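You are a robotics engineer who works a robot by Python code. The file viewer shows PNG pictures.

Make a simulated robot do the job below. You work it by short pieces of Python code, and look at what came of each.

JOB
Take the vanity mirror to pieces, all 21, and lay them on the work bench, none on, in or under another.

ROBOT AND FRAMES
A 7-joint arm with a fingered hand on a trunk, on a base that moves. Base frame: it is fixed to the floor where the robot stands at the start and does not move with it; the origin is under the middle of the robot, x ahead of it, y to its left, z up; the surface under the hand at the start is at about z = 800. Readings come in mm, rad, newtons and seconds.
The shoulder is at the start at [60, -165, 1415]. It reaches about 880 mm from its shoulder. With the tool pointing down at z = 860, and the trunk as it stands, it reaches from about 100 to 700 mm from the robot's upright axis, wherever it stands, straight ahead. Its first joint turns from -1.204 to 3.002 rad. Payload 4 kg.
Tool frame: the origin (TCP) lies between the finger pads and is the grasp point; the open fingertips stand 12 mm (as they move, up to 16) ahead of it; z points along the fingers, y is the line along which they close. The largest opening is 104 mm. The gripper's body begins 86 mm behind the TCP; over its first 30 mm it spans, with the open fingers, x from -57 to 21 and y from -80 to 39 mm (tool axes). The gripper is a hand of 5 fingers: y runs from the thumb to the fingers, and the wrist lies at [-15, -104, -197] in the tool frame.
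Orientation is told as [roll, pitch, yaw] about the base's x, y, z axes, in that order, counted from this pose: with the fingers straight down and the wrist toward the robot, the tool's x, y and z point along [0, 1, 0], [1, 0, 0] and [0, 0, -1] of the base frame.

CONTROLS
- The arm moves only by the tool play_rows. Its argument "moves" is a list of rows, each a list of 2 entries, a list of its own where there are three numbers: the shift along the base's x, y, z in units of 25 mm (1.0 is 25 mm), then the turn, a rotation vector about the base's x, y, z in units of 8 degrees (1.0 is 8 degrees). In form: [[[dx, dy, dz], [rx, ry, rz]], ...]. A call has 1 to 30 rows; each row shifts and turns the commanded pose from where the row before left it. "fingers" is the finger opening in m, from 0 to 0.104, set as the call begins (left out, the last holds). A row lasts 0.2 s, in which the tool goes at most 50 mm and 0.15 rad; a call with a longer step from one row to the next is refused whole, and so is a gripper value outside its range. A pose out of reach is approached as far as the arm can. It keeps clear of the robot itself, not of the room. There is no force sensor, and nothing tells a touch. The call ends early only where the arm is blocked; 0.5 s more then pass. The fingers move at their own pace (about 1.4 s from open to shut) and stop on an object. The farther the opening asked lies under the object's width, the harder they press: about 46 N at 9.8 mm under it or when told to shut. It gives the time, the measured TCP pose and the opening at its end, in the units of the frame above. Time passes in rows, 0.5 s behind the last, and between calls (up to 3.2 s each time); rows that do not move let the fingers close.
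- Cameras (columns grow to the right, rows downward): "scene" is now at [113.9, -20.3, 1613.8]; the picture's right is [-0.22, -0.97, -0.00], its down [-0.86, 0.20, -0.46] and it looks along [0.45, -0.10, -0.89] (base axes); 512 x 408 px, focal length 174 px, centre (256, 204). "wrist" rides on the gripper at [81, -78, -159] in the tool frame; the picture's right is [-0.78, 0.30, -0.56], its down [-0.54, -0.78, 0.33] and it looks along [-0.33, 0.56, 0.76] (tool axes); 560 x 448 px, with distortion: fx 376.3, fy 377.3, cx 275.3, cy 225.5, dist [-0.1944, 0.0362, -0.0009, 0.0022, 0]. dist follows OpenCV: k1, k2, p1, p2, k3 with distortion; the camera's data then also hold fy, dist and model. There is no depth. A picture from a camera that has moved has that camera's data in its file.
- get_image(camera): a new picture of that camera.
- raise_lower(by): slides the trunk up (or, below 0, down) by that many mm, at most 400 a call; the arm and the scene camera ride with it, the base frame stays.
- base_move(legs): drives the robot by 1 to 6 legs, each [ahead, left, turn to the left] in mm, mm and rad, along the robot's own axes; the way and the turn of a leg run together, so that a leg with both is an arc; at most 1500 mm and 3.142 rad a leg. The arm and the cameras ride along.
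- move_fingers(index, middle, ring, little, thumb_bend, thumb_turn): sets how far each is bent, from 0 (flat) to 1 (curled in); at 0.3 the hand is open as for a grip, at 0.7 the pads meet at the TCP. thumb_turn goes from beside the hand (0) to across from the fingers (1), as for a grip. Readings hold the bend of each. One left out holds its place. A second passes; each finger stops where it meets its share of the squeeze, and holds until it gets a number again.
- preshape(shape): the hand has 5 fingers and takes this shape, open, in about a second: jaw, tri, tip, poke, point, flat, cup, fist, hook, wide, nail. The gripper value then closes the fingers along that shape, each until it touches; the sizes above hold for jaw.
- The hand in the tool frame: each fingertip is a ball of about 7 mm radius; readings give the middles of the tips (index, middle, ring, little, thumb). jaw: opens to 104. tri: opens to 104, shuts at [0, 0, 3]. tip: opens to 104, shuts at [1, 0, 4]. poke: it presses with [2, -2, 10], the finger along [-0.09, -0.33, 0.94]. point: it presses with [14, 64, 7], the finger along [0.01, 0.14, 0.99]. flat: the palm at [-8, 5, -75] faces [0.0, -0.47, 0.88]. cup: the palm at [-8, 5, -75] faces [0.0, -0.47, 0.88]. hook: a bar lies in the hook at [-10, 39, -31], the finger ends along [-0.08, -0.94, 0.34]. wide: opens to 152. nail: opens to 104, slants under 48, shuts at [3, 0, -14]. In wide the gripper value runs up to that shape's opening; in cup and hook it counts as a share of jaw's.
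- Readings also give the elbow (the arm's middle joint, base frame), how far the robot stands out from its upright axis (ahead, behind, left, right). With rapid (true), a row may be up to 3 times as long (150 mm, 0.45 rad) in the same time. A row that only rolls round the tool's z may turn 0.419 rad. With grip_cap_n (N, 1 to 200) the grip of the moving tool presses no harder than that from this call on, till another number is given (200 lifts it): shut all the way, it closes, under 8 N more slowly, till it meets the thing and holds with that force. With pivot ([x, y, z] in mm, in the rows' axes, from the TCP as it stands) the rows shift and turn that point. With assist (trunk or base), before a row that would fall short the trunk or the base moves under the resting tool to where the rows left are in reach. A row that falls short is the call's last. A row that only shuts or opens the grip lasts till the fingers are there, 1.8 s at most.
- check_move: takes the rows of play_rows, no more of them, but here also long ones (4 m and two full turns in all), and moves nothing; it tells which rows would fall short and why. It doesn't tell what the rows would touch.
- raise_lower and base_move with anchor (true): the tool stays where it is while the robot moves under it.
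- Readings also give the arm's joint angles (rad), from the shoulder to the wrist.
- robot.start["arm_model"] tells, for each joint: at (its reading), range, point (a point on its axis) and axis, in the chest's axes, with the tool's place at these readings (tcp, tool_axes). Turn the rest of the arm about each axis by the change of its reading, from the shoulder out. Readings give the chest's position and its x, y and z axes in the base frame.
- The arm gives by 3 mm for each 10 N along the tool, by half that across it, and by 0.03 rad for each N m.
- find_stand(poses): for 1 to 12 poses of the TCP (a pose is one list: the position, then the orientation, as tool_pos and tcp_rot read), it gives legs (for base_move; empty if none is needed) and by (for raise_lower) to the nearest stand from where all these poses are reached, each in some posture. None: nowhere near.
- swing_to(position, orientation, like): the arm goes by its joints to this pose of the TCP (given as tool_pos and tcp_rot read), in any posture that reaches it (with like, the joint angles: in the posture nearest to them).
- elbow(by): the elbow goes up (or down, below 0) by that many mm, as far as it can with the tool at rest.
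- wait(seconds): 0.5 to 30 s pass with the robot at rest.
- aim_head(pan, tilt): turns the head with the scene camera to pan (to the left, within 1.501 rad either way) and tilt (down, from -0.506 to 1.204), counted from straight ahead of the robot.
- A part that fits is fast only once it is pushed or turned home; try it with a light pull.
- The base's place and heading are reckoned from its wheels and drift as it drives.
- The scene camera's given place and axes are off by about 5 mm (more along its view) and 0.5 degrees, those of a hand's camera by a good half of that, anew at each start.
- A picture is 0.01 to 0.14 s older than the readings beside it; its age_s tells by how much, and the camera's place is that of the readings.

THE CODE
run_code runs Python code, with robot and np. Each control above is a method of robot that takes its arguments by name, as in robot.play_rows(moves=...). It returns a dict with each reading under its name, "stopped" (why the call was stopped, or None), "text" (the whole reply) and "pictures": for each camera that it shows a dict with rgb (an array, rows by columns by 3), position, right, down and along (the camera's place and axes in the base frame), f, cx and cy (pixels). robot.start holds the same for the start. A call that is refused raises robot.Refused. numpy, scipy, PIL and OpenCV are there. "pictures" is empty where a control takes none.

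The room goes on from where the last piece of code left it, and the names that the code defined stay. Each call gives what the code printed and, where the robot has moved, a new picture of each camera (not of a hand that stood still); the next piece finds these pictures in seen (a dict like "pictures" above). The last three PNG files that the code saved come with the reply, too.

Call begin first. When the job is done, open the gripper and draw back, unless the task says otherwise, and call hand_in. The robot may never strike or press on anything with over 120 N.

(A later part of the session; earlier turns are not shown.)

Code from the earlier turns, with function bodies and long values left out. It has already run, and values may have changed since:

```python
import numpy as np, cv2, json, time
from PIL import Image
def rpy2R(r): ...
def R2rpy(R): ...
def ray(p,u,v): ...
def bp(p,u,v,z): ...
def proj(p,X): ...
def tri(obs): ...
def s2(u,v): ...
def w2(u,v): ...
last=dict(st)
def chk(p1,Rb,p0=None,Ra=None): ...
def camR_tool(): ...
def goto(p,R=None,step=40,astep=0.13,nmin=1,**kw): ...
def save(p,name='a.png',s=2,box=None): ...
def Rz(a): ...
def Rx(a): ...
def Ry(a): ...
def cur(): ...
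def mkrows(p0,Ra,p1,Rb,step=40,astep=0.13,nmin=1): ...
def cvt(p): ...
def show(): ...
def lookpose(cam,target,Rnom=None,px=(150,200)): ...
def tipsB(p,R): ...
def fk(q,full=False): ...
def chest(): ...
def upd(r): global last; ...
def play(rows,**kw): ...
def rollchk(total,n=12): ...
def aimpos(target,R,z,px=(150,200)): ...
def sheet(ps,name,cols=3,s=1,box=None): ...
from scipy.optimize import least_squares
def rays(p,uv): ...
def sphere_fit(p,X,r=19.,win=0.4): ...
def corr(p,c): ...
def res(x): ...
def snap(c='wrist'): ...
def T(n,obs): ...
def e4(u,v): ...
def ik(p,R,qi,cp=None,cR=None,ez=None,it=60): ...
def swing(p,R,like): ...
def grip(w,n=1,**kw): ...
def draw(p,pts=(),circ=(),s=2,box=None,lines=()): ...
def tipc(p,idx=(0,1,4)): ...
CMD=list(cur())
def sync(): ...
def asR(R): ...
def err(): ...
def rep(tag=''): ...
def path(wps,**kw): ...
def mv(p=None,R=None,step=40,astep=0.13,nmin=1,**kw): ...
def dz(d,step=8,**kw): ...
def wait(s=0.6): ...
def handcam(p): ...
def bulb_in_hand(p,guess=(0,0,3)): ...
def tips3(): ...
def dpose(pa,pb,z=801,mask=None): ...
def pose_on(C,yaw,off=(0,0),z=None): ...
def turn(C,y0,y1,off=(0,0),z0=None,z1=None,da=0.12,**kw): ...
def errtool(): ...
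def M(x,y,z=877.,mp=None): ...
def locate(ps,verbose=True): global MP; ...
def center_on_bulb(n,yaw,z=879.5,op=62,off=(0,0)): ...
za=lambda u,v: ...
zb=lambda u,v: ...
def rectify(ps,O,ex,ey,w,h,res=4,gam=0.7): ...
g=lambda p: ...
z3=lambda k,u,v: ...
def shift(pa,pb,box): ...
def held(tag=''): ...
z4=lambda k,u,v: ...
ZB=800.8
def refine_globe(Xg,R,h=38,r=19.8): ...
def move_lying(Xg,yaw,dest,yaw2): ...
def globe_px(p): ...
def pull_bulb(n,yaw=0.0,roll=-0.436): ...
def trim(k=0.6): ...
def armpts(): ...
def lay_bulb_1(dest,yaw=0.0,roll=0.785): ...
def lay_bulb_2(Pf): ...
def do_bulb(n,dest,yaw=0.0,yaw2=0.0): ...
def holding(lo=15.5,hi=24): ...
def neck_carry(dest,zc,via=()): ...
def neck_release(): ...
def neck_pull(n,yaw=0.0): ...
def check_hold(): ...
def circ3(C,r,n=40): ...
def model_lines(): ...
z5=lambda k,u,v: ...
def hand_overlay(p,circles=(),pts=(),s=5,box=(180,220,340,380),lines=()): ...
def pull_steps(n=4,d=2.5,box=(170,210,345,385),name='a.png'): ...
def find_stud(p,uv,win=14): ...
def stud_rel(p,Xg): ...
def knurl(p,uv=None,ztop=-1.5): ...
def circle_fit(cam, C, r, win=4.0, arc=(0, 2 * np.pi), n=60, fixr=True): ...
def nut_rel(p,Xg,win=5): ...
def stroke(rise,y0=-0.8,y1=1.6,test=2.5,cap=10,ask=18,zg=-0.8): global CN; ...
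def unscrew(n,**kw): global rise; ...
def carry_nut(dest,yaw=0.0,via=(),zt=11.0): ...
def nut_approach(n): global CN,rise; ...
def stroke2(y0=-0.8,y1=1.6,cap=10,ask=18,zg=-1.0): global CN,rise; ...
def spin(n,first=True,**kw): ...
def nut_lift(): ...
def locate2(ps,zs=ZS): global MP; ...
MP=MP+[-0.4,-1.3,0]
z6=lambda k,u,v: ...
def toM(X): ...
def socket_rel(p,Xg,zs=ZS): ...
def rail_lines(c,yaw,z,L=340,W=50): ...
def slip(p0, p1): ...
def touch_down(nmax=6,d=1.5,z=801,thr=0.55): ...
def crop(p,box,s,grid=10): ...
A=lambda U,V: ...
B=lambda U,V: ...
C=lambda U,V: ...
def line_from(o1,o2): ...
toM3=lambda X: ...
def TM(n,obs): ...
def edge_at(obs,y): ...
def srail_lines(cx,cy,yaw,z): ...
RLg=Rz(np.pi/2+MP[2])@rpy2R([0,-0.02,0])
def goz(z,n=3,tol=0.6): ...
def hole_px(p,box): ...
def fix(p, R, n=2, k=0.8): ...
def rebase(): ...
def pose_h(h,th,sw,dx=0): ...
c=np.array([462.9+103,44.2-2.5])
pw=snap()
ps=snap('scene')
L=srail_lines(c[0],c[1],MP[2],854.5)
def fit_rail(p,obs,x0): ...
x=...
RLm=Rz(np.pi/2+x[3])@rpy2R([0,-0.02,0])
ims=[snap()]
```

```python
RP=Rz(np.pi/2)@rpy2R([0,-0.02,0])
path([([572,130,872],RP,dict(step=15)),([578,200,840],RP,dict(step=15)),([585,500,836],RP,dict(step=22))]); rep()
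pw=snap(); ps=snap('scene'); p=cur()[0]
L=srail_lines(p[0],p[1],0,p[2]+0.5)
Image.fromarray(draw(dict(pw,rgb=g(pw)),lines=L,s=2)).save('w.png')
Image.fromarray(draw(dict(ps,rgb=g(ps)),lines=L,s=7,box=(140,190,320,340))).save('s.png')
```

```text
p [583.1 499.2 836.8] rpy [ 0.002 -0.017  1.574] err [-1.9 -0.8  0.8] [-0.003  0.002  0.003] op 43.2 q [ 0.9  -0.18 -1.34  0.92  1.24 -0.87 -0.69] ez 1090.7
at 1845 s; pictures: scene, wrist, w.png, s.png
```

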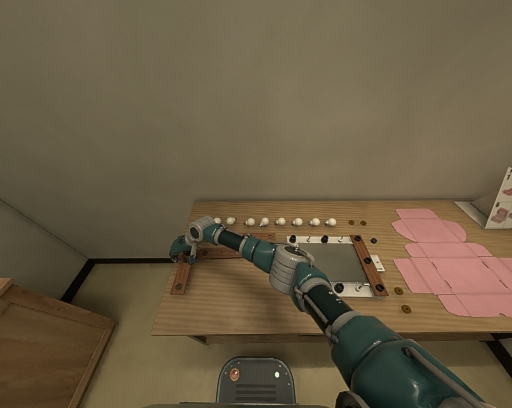

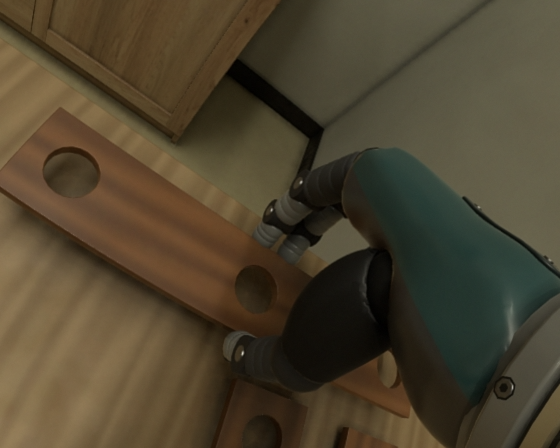

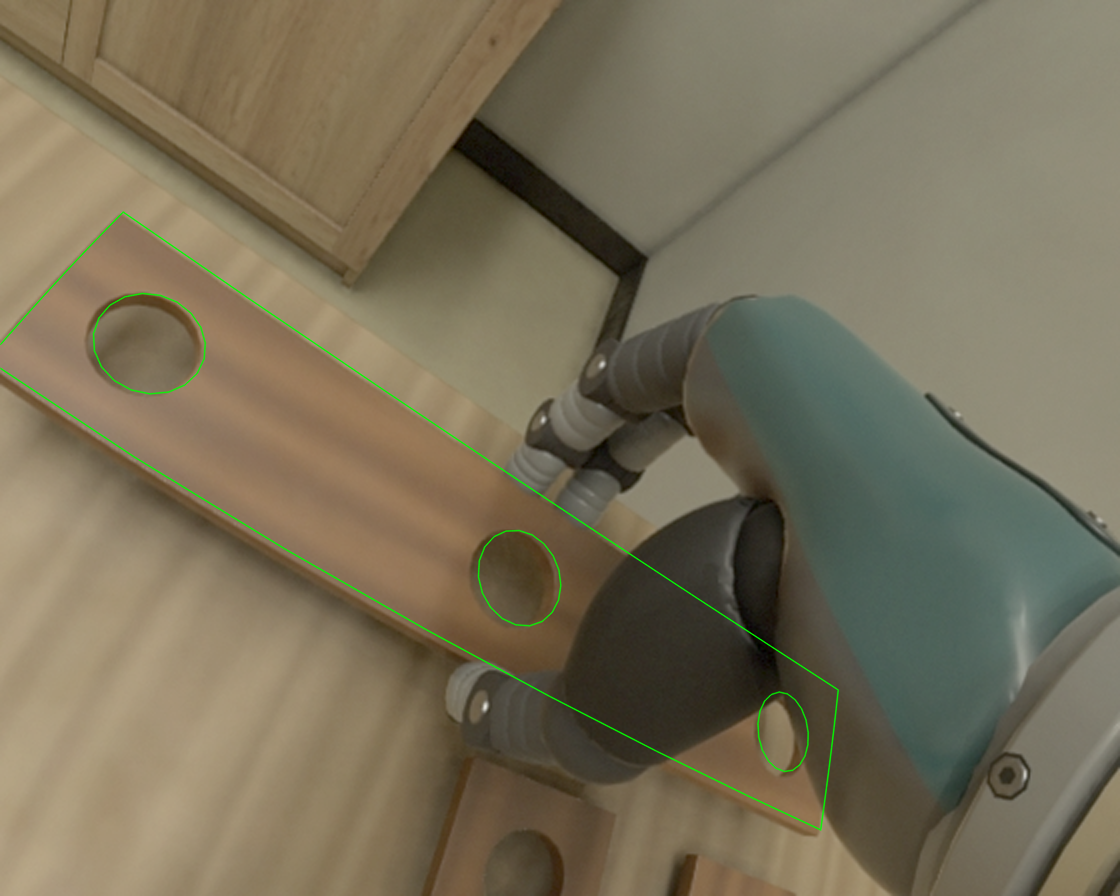

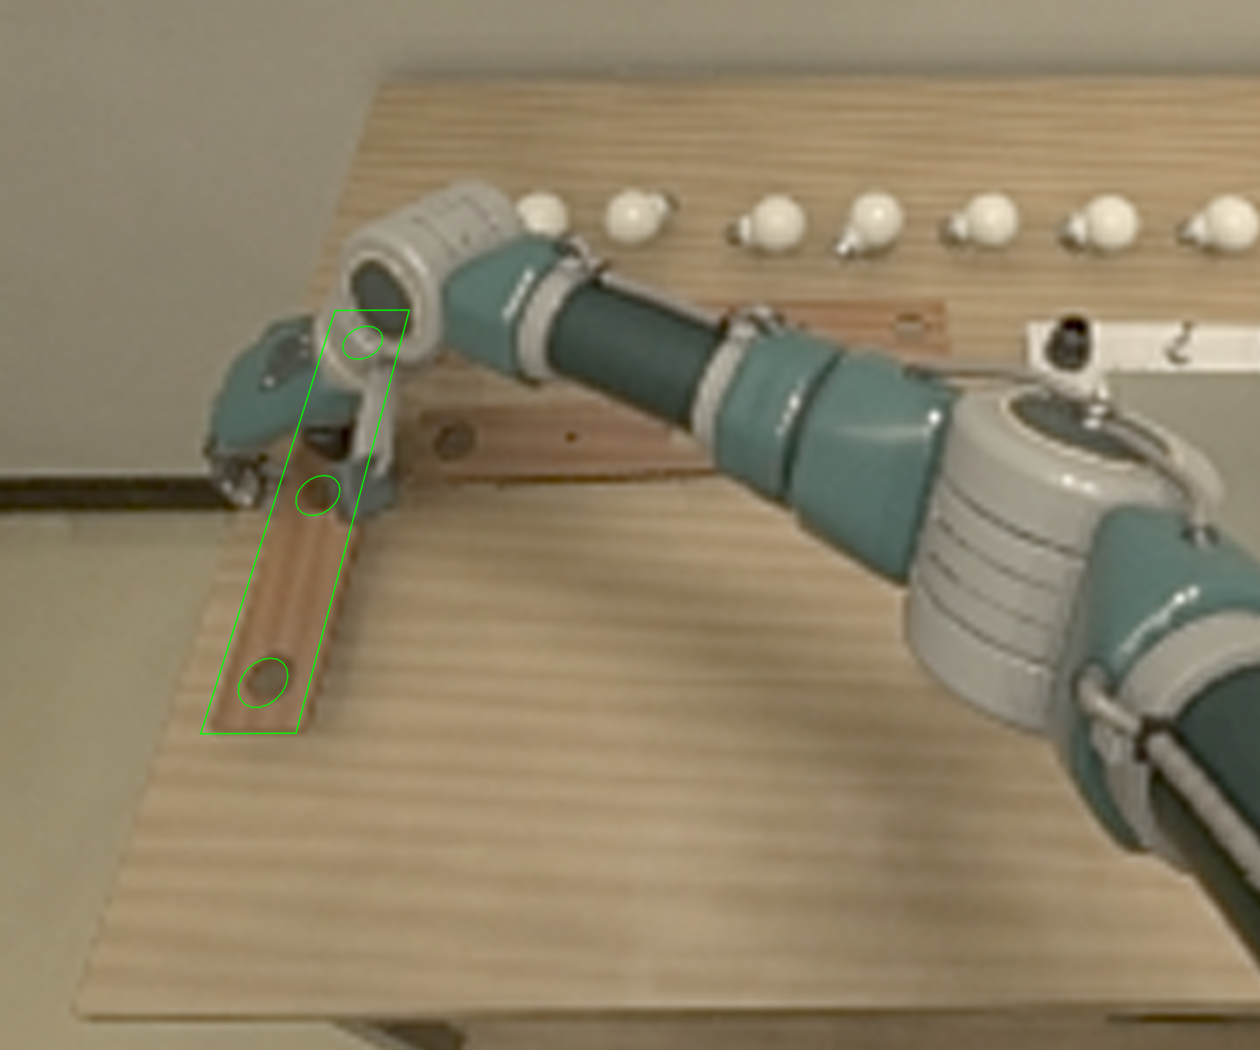

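```python
print('edge',[bp(pw,U/2,V/2,ZB).round() for U,V in [(5,78),(250,233),(640,517)]])
print('long rail ends',[bp(pw,U/2,V/2,812).round() for U,V in [(475,760),(615,815),(698,856)]])
mv([585,502,816],RP,step=5); rep()
pb=touch_down(6,1.5); dz(0.6); grip(56,4); dz(30,6); rep()
pw=snap(); save(g(pw),'w.png',2)
```

```text
edge [array([382., 563., 801.]), array([474., 568., 801.]), array([638., 564., 801.])]
long rail ends [array([601., 458., 812.]), array([651., 460., 812.]), array([687., 458., 812.])]
 p [584.1 501.2 815.9] rpy [ 0.002 -0.017  1.574] err [-0.9 -0.8 -0.1] [-0.003  0.002  0.003] op 43.3 q [ 0.93 -0.2  -1.46  0.83  1.38 -0.77 -0.74] ez 1100.8
  814.5 [584.8 501.5 814.4] (array([ 0.14,  0.58, -1.21]), array([-0.2, 14.4,  9. ]))
  813.0 [584.8 501.5 812.6] (array([ 0.45,  0.54, -1.19]), array([-2.9,  6. , -3.8]))
  811.5 [585.1 501.6 812.9] (array([ 0.27, -0.09, -0.59]), array([ 6.4,  5. , -0.8]))
  810.0 [585.3 501.9 812.9] (array([-0.34, -0.09,  0.28]), array([ 6.1, -2.2,  6.4]))
 p [586.4 502.3 841.7] rpy [ 0.002 -0.018  1.575] err [1.4 0.3 1.1] [-0.002  0.002  0.004] op 56.5 q [ 0.96 -0.18 -1.45  0.91  1.36 -0.81 -0.66] ez 1109.9
at 1853 s; pictures: scene, wrist, w.png
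```

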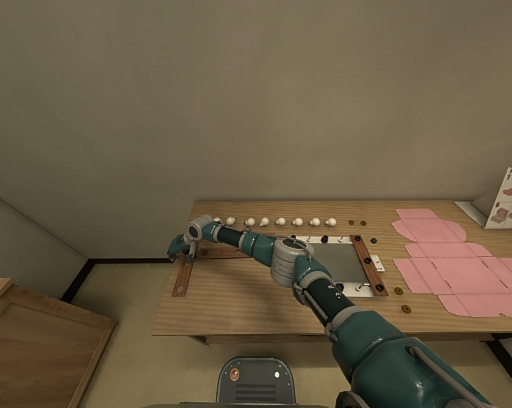

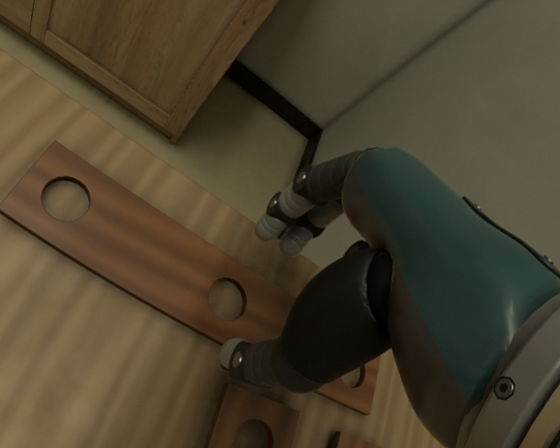

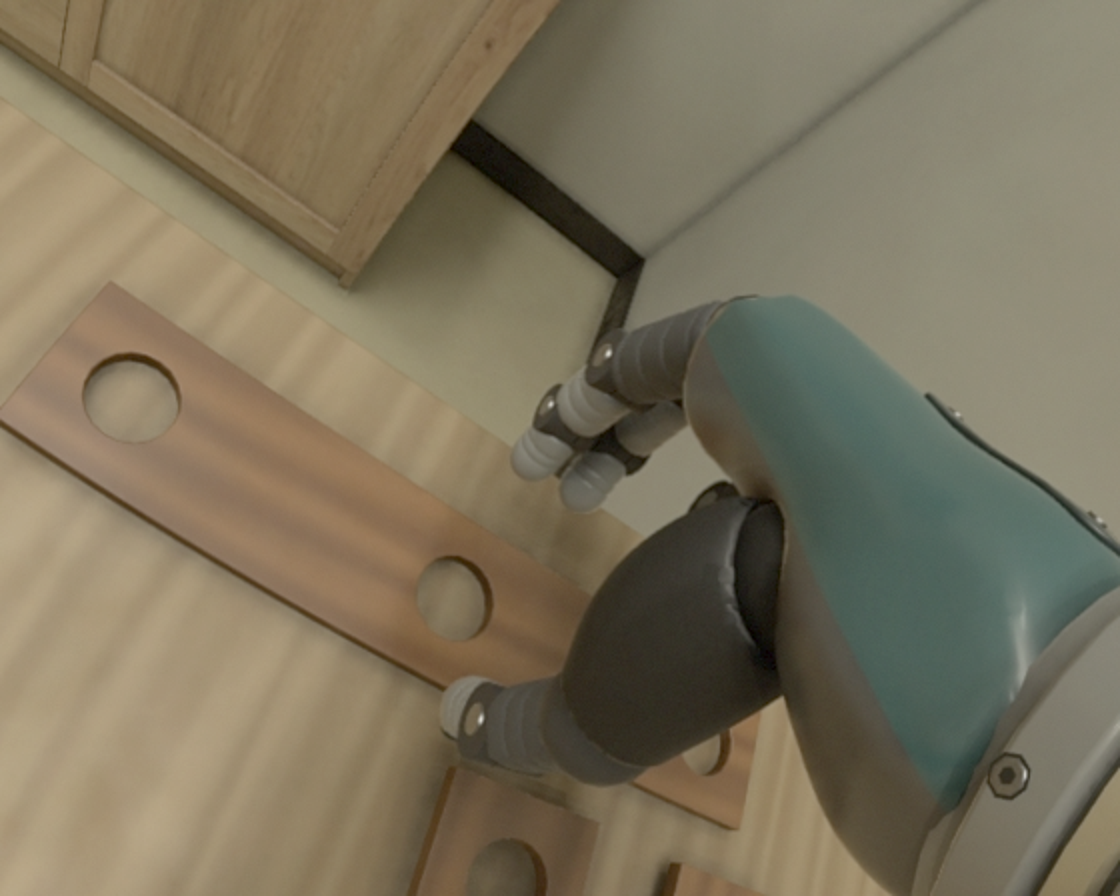

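```python
dz(50,20,fingers=0.062)
c=M(-105,-145,0)[:2]+[-1.5,0]
print(chk([c[0]-6,c[1],885],RLg)['text'][:60], chk([565,-248,857],RLg)['text'][:60])
path([([520,100,900],RLg),([c[0]-6,c[1],885],RLg,dict(step=30))]); rep()
mv([c[0]-6,c[1],866],RLg,step=8); fix([c[0]-6,c[1],866],RLg); sync(); rep()
ZS2=851
pw=snap(); X,cc,s_=socket_rel(pw,c,ZS2); print(X,cc,s_); S=X[:2]
cc2=M(0,-145,0)
Image.fromarray(draw(dict(pw,rgb=g(pw)),lines=srail_lines(cc2[0],cc2[1],MP[2],838),s=2.5)).save('w.png')
```

```text
every row is in reach
fingertips at the last pose, as now be every row is in reach
fingertips at the last pose, as now be
 p [ 465.3 -245.8  882.8] rpy [ 0.005 -0.018  1.557] err [ 0.1 -1.1 -2.2] [-0.002  0.005  0.008] op 62.6 q [ 0.67  1.44 -1.23  1.33  2.31 -1.21 -2.02] ez 1252.6
 p [ 464.6 -244.6  865.9] rpy [-0.002 -0.018  1.548] err [0. 0. 0.] [0. 0. 0.] op 62.6 q [ 0.64  1.42 -1.23  1.31  2.32 -1.18 -2.05] ez 1245.2
[ 472.217 -245.985  850.98 ] [-7.66  -1.501 14.911] 0.35652798355821763
at 1861 s; pictures: scene, wrist, w.png
```

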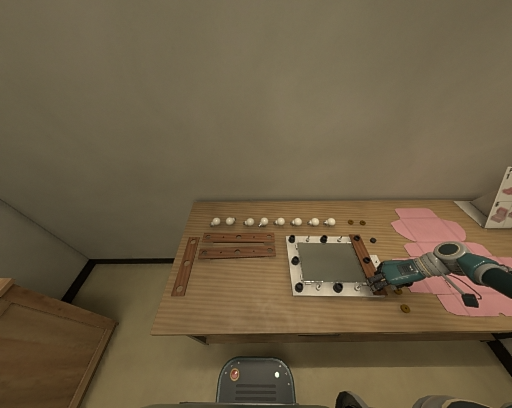

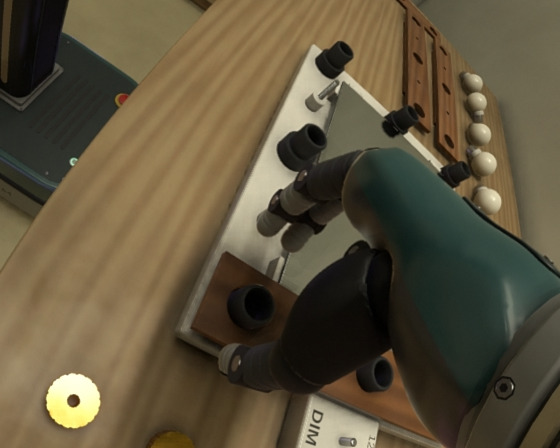

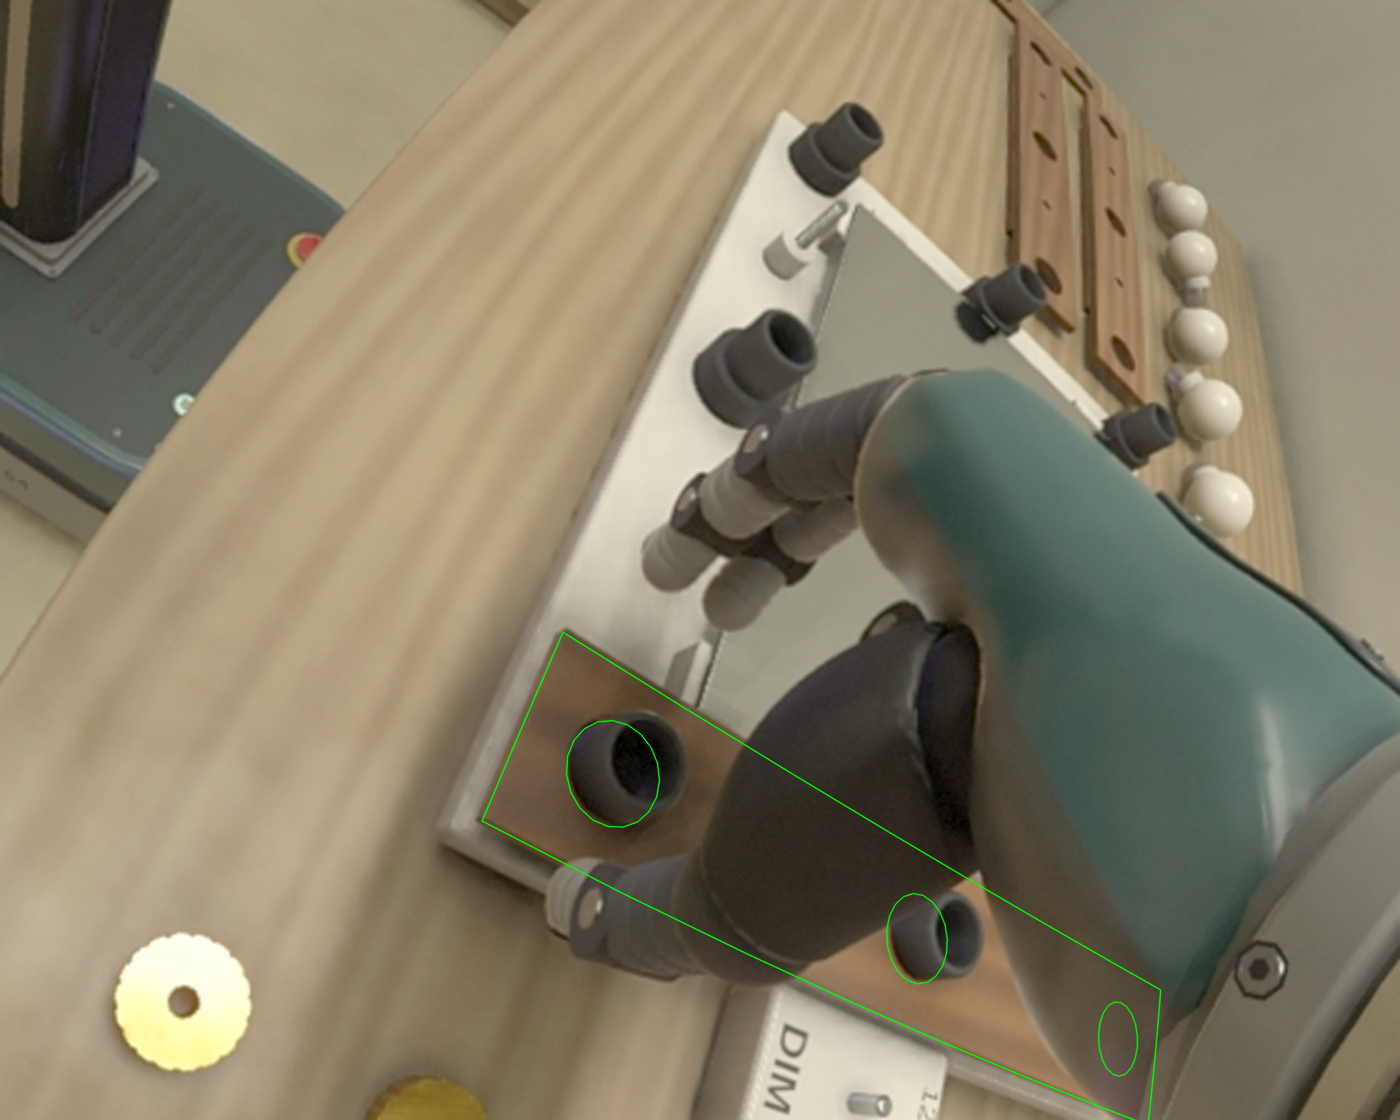

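```python
mv([S[0]-7,S[1]+0.4,839],RLg,step=5); rep()
if abs(cur()[0][2]-838.2)>0.9: goz(838.2,2)
print(np.round(np.array(last['fingertips'])@cur()[1].T+cur()[0],1)[[0,1,4]].ravel())
ims=[snap()]; grip(39,7,grip_cap_n=25); rep(); ims.append(snap())
p0,R0_=CMD[0].copy(),CMD[1].copy(); LV=217
def pose_h(h,th,sw,dx=0):
    return p0+[LV*(1-np.cos(th))+dx,LV*np.sin(sw),h],Rz(-sw)@Ry(th)@R0_
for h in (8,22):
    mv(*pose_h(h,h/LV,0),step=2.5); rep(); ims.append(snap())
sheet([dict(i,rgb=g(i)) for i in ims],'w.png',2,3,(150,190,440,448))
```

```text
p [ 464.1 -245.6  837.8] rpy [ 0.    -0.021  1.545] err [-1.1 -0.  -1.2] [ 0.001 -0.    -0.004] op 62.6 q [ 0.61  1.36 -1.23  1.23  2.33 -1.17 -2.1 ] ez 1225.9
[ 456.3 -207.5  834.7  474.4 -209.1  834.2  463.2 -283.5  834.2]
 p [ 464.2 -245.2  837.9] rpy [-0.002 -0.021  1.547] err [-1.1  0.3 -1.1] [ 0.001 -0.002 -0.002] op 41.9 q [ 0.61  1.36 -1.23  1.23  2.33 -1.17 -2.1 ] ez 1225.9
 p [ 463.5 -246.2  847. ] rpy [ 0.039 -0.022  1.547] err [-1.8 -0.6  0. ] [ 0.003  0.002 -0.001] op 42.6 q [ 0.63  1.36 -1.23  1.22  2.3  -1.22 -2.05] ez 1229.3
 p [ 465.1 -245.7  861.2] rpy [ 0.102 -0.02   1.542] err [-1.3 -0.1  0.2] [ 0.002  0.001 -0.005] op 42.3 q [ 0.68  1.34 -1.23  1.21  2.26 -1.3  -1.97] ez 1228.1
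at 1868 s; pictures: scene, wrist, w.png
```

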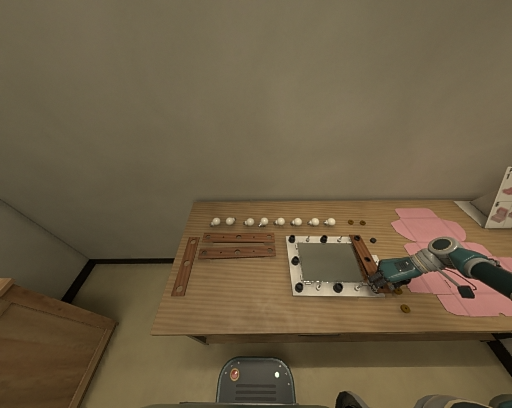

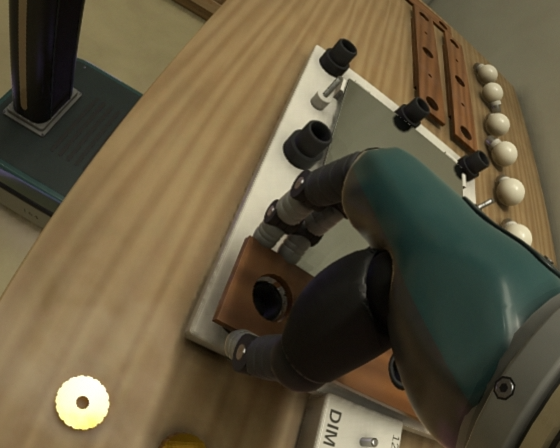

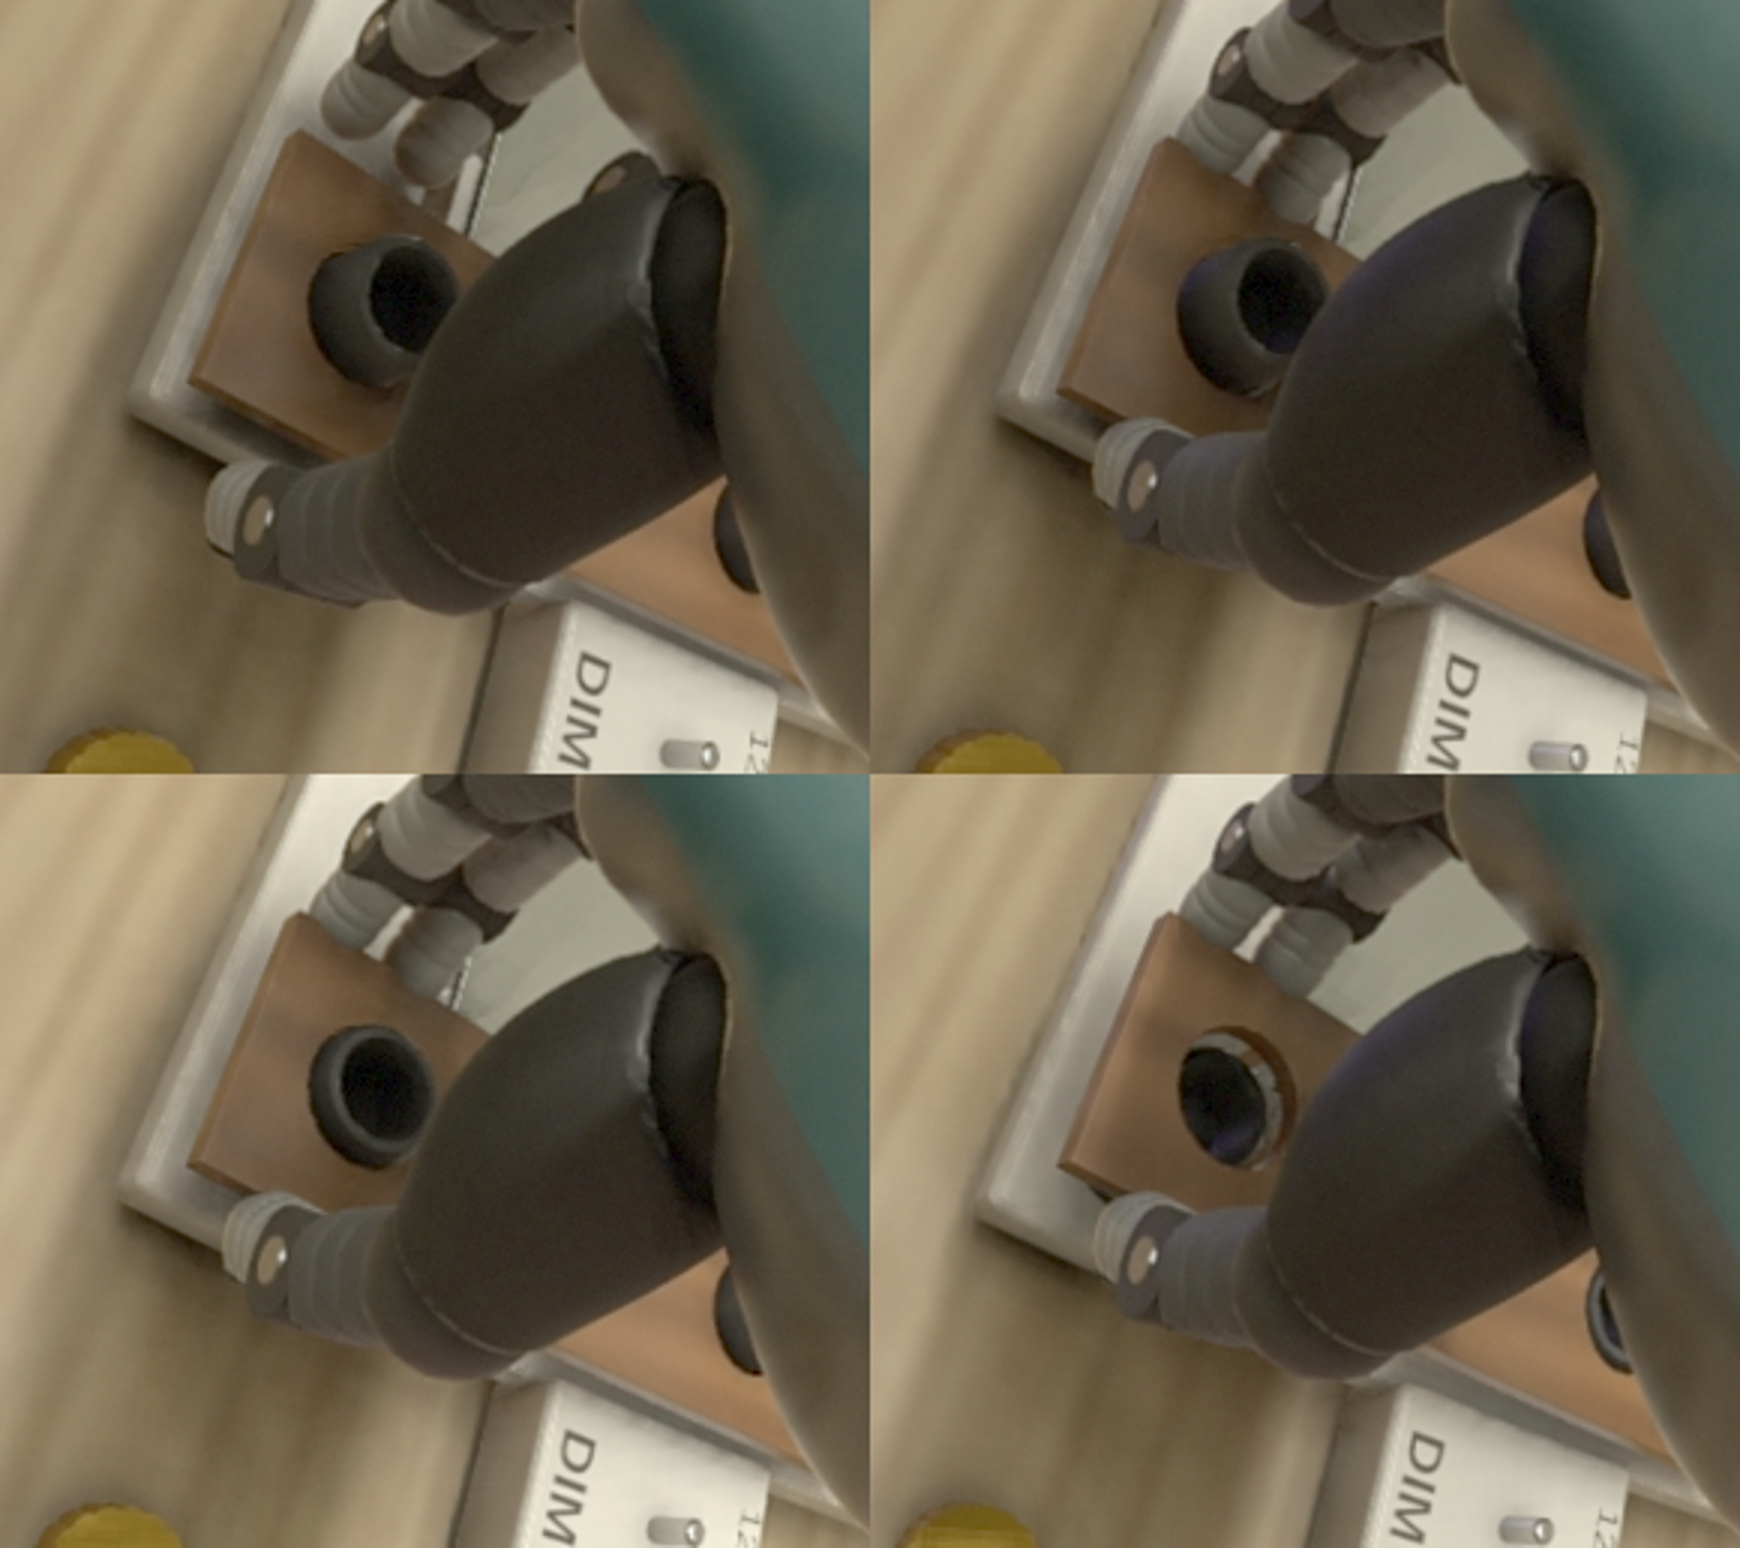

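```python
ims=[]; ss=[]
def sn(): rep(); ims.append(snap()); ss.append(snap('scene'))
path([pose_h(h,h/LV,0)+(dict(step=2.2),) for h in (28,34,39,44)]); sn()
if last['opening']>39:
    mv(*pose_h(44,44/LV,0.052),step=2.5); sn()
    path([pose_h(38,38/LV,0.052)+(dict(step=2.5),),pose_h(31,0.115,0.052)+(dict(step=2),),pose_h(25,0.06,0.052)+(dict(step=2),)]); sn()
    mv(*pose_h(19,0.01,0.052),step=2); sn()
sheet([dict(i,rgb=g(i)) for i in ims],'w.png',2,3,(150,190,440,448))
sheet([dict(i,rgb=g(i)) for i in ss],'s.png',4,6,(335,222,405,305))
```

```text
p [ 467.6 -246.4  883.6] rpy [ 0.2   -0.023  1.542] err [-2.  -0.8  0.6] [ 0.008 -0.003 -0.003] op 42.4 q [ 0.74  1.31 -1.22  1.17  2.2  -1.43 -1.87] ez 1223.7
 p [ 468.7 -234.3  883.7] rpy [ 0.203 -0.02   1.491] err [-1.  -0.   0.7] [ 0.005 -0.    -0.002] op 42.4 q [ 0.73  1.34 -1.21  1.23  2.22 -1.38 -1.8 ] ez 1227.2
 p [ 465.  -235.4  864. ] rpy [ 0.06  -0.022  1.496] err [-0.6 -1.1  0. ] [ 0.003 -0.     0.   ] op 42.4 q [ 0.63  1.39 -1.2   1.31  2.29 -1.19 -1.95] ez 1238.2
 p [ 465.  -235.   858.3] rpy [ 0.013 -0.022  1.497] err [-0.2 -0.7  0.3] [0.002 0.003 0.   ] op 42.4 q [ 0.59  1.41 -1.2   1.32  2.33 -1.13 -2.  ] ez 1241.6
at 1876 s; pictures: scene, wrist, w.png, s.png
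```

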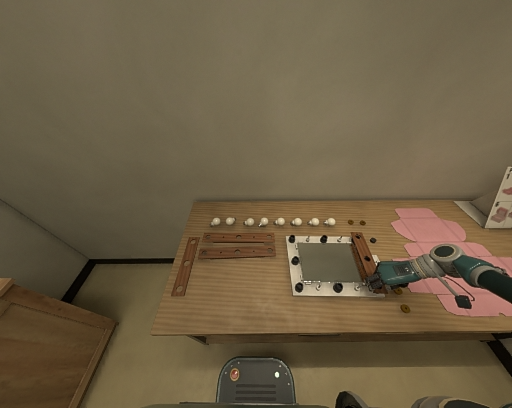

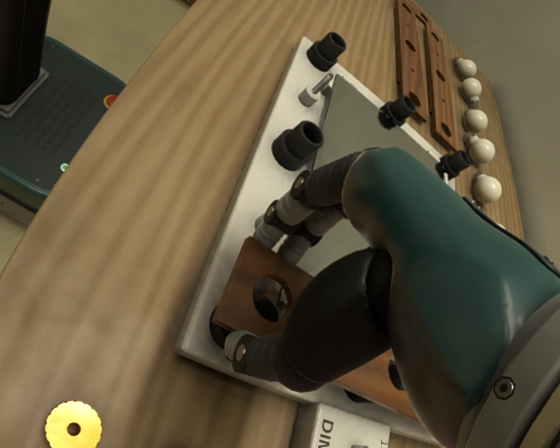

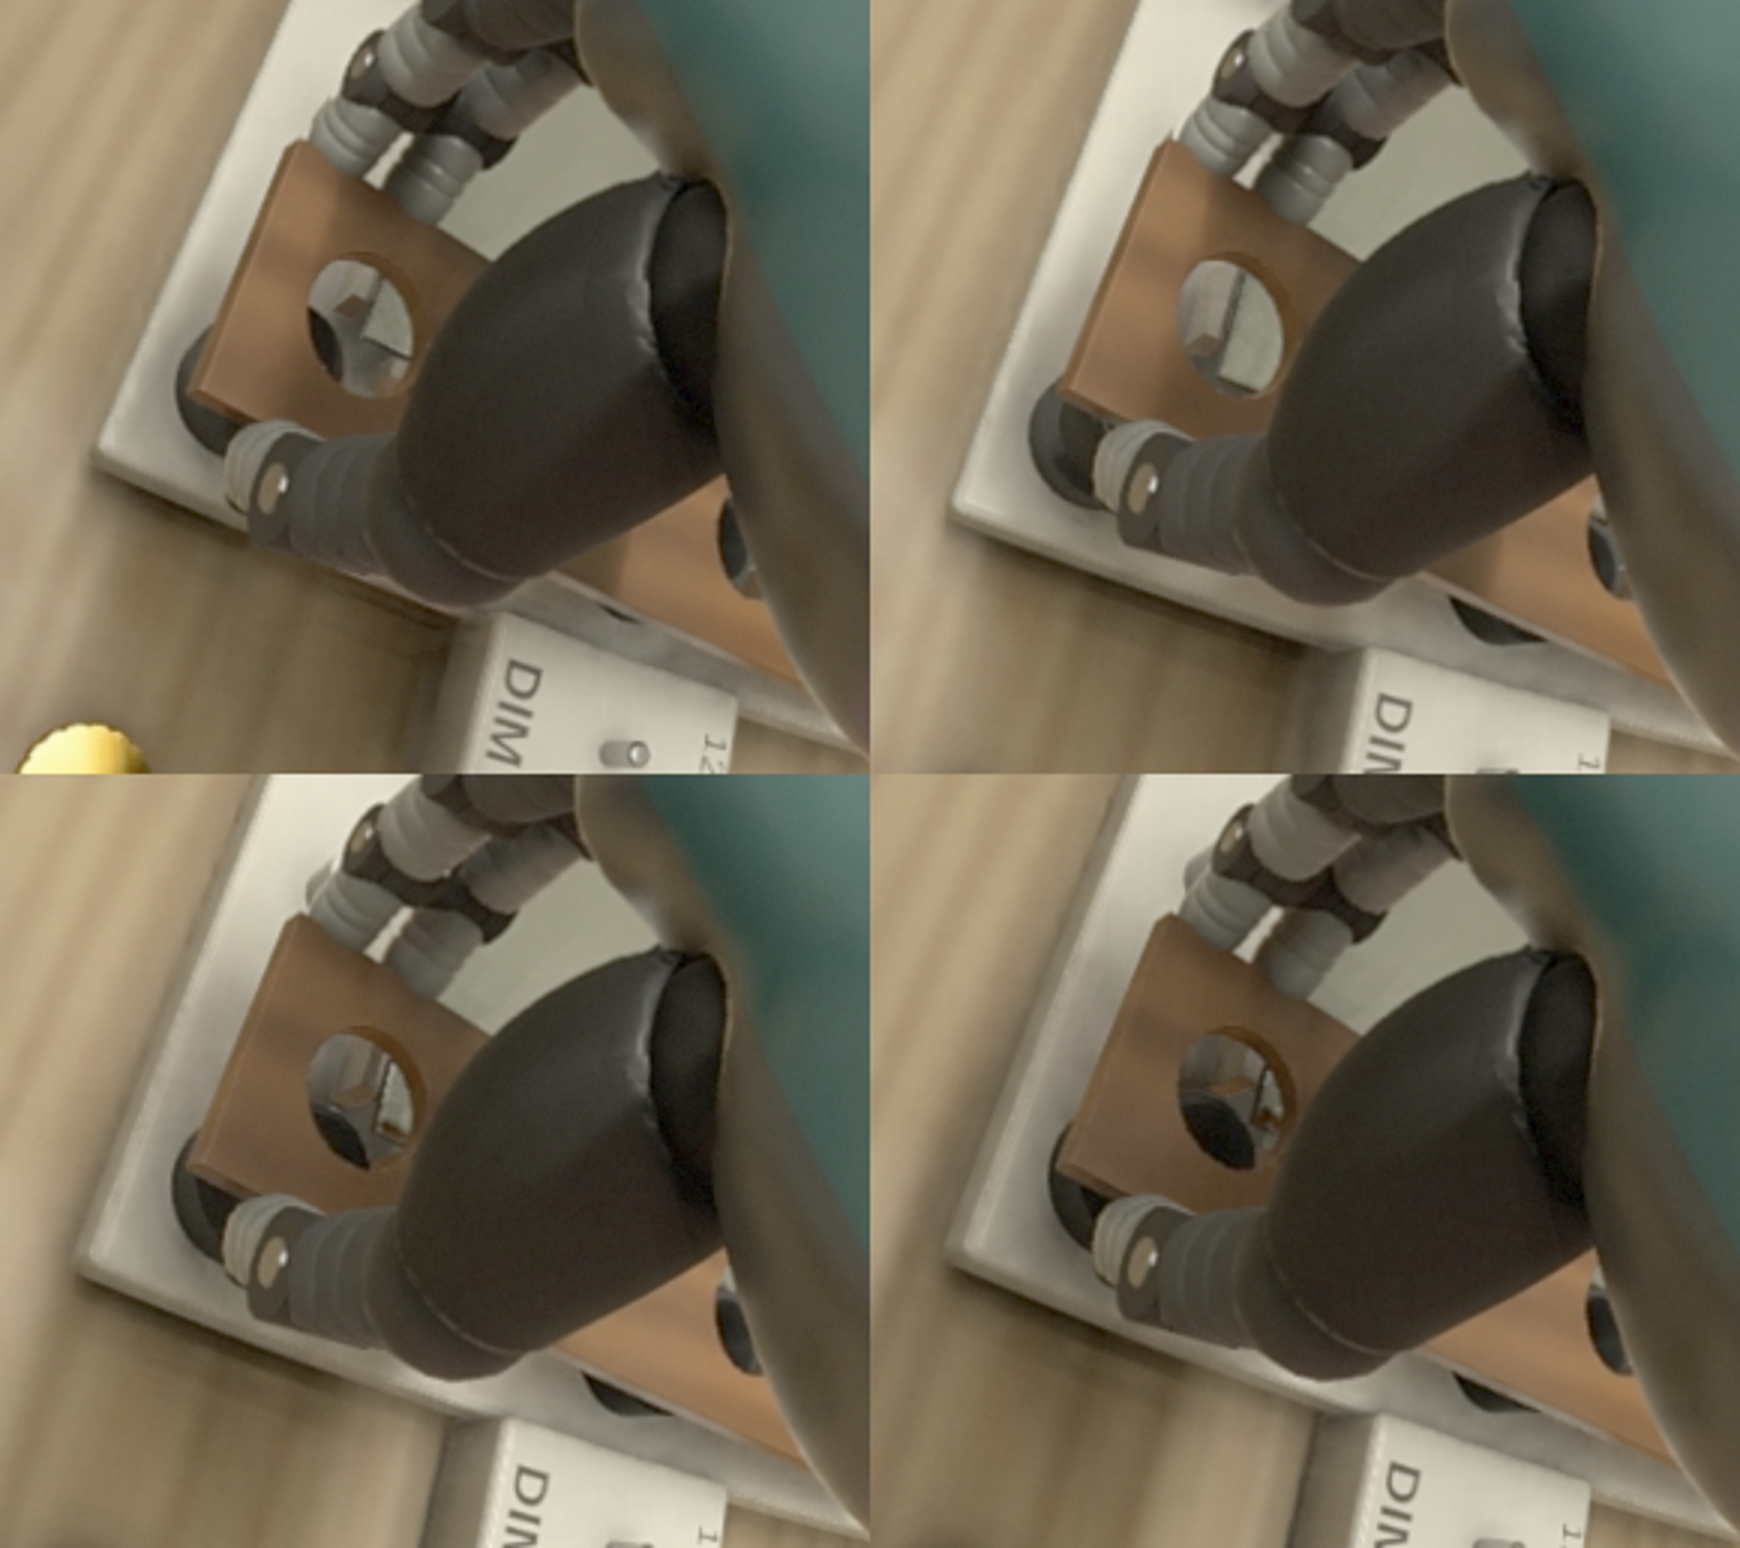

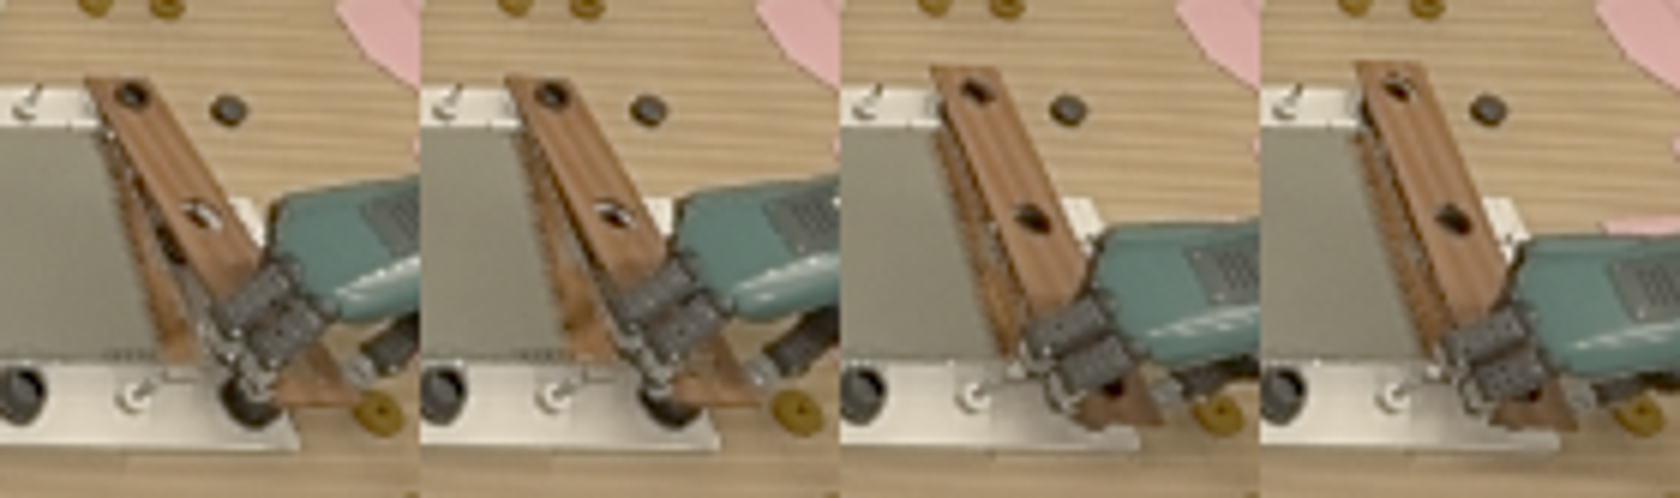

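```python
ims=[]; ss=[]
mv(*pose_h(18,0.0,0.052,-16),step=3); sn()
mv(*pose_h(17.5,0.0,0.0,-16),step=2.5); sn()
pe=cur()[0].copy()
grip(62,5,grip_cap_n=20); dz(26,8)
c=pe[:2]+[112.5,-2.7]
mv([c[0],c[1],880],RLg,step=25); sn()
pw=snap(); ps=snap('scene')
L=srail_lines(c[0],c[1],MP[2],857)
Image.fromarray(draw(dict(pw,rgb=g(pw)),lines=L,s=2.5)).save('w.png')
sheet([dict(i,rgb=g(i)) for i in ss],'s.png',3,7,(335,222,405,305))
```

```text
p [ 450.2 -233.5  857.5] rpy [ 0.003 -0.026  1.498] err [0.9 0.8 0.5] [0.006 0.003 0.001] op 42.4 q [ 0.56  1.45 -1.21  1.37  2.36 -1.1  -2.04] ez 1250.4
 p [ 449.5 -244.7  856. ] rpy [-0.001 -0.024  1.544] err [ 0.3  0.9 -0.5] [ 0.004 -0.001 -0.005] op 42.4 q [ 0.56  1.43 -1.2   1.32  2.35 -1.15 -2.09] ez 1243.3
 p [ 560.4 -246.1  881. ] rpy [ 0.001 -0.027  1.544] err [-1.7  1.3  1. ] [ 0.007  0.001 -0.005] op 62.3 q [ 0.83  1.15 -1.16  0.95  2.15 -1.4  -1.98] ez 1198.6
at 1884 s; pictures: scene, wrist, w.png, s.png
```

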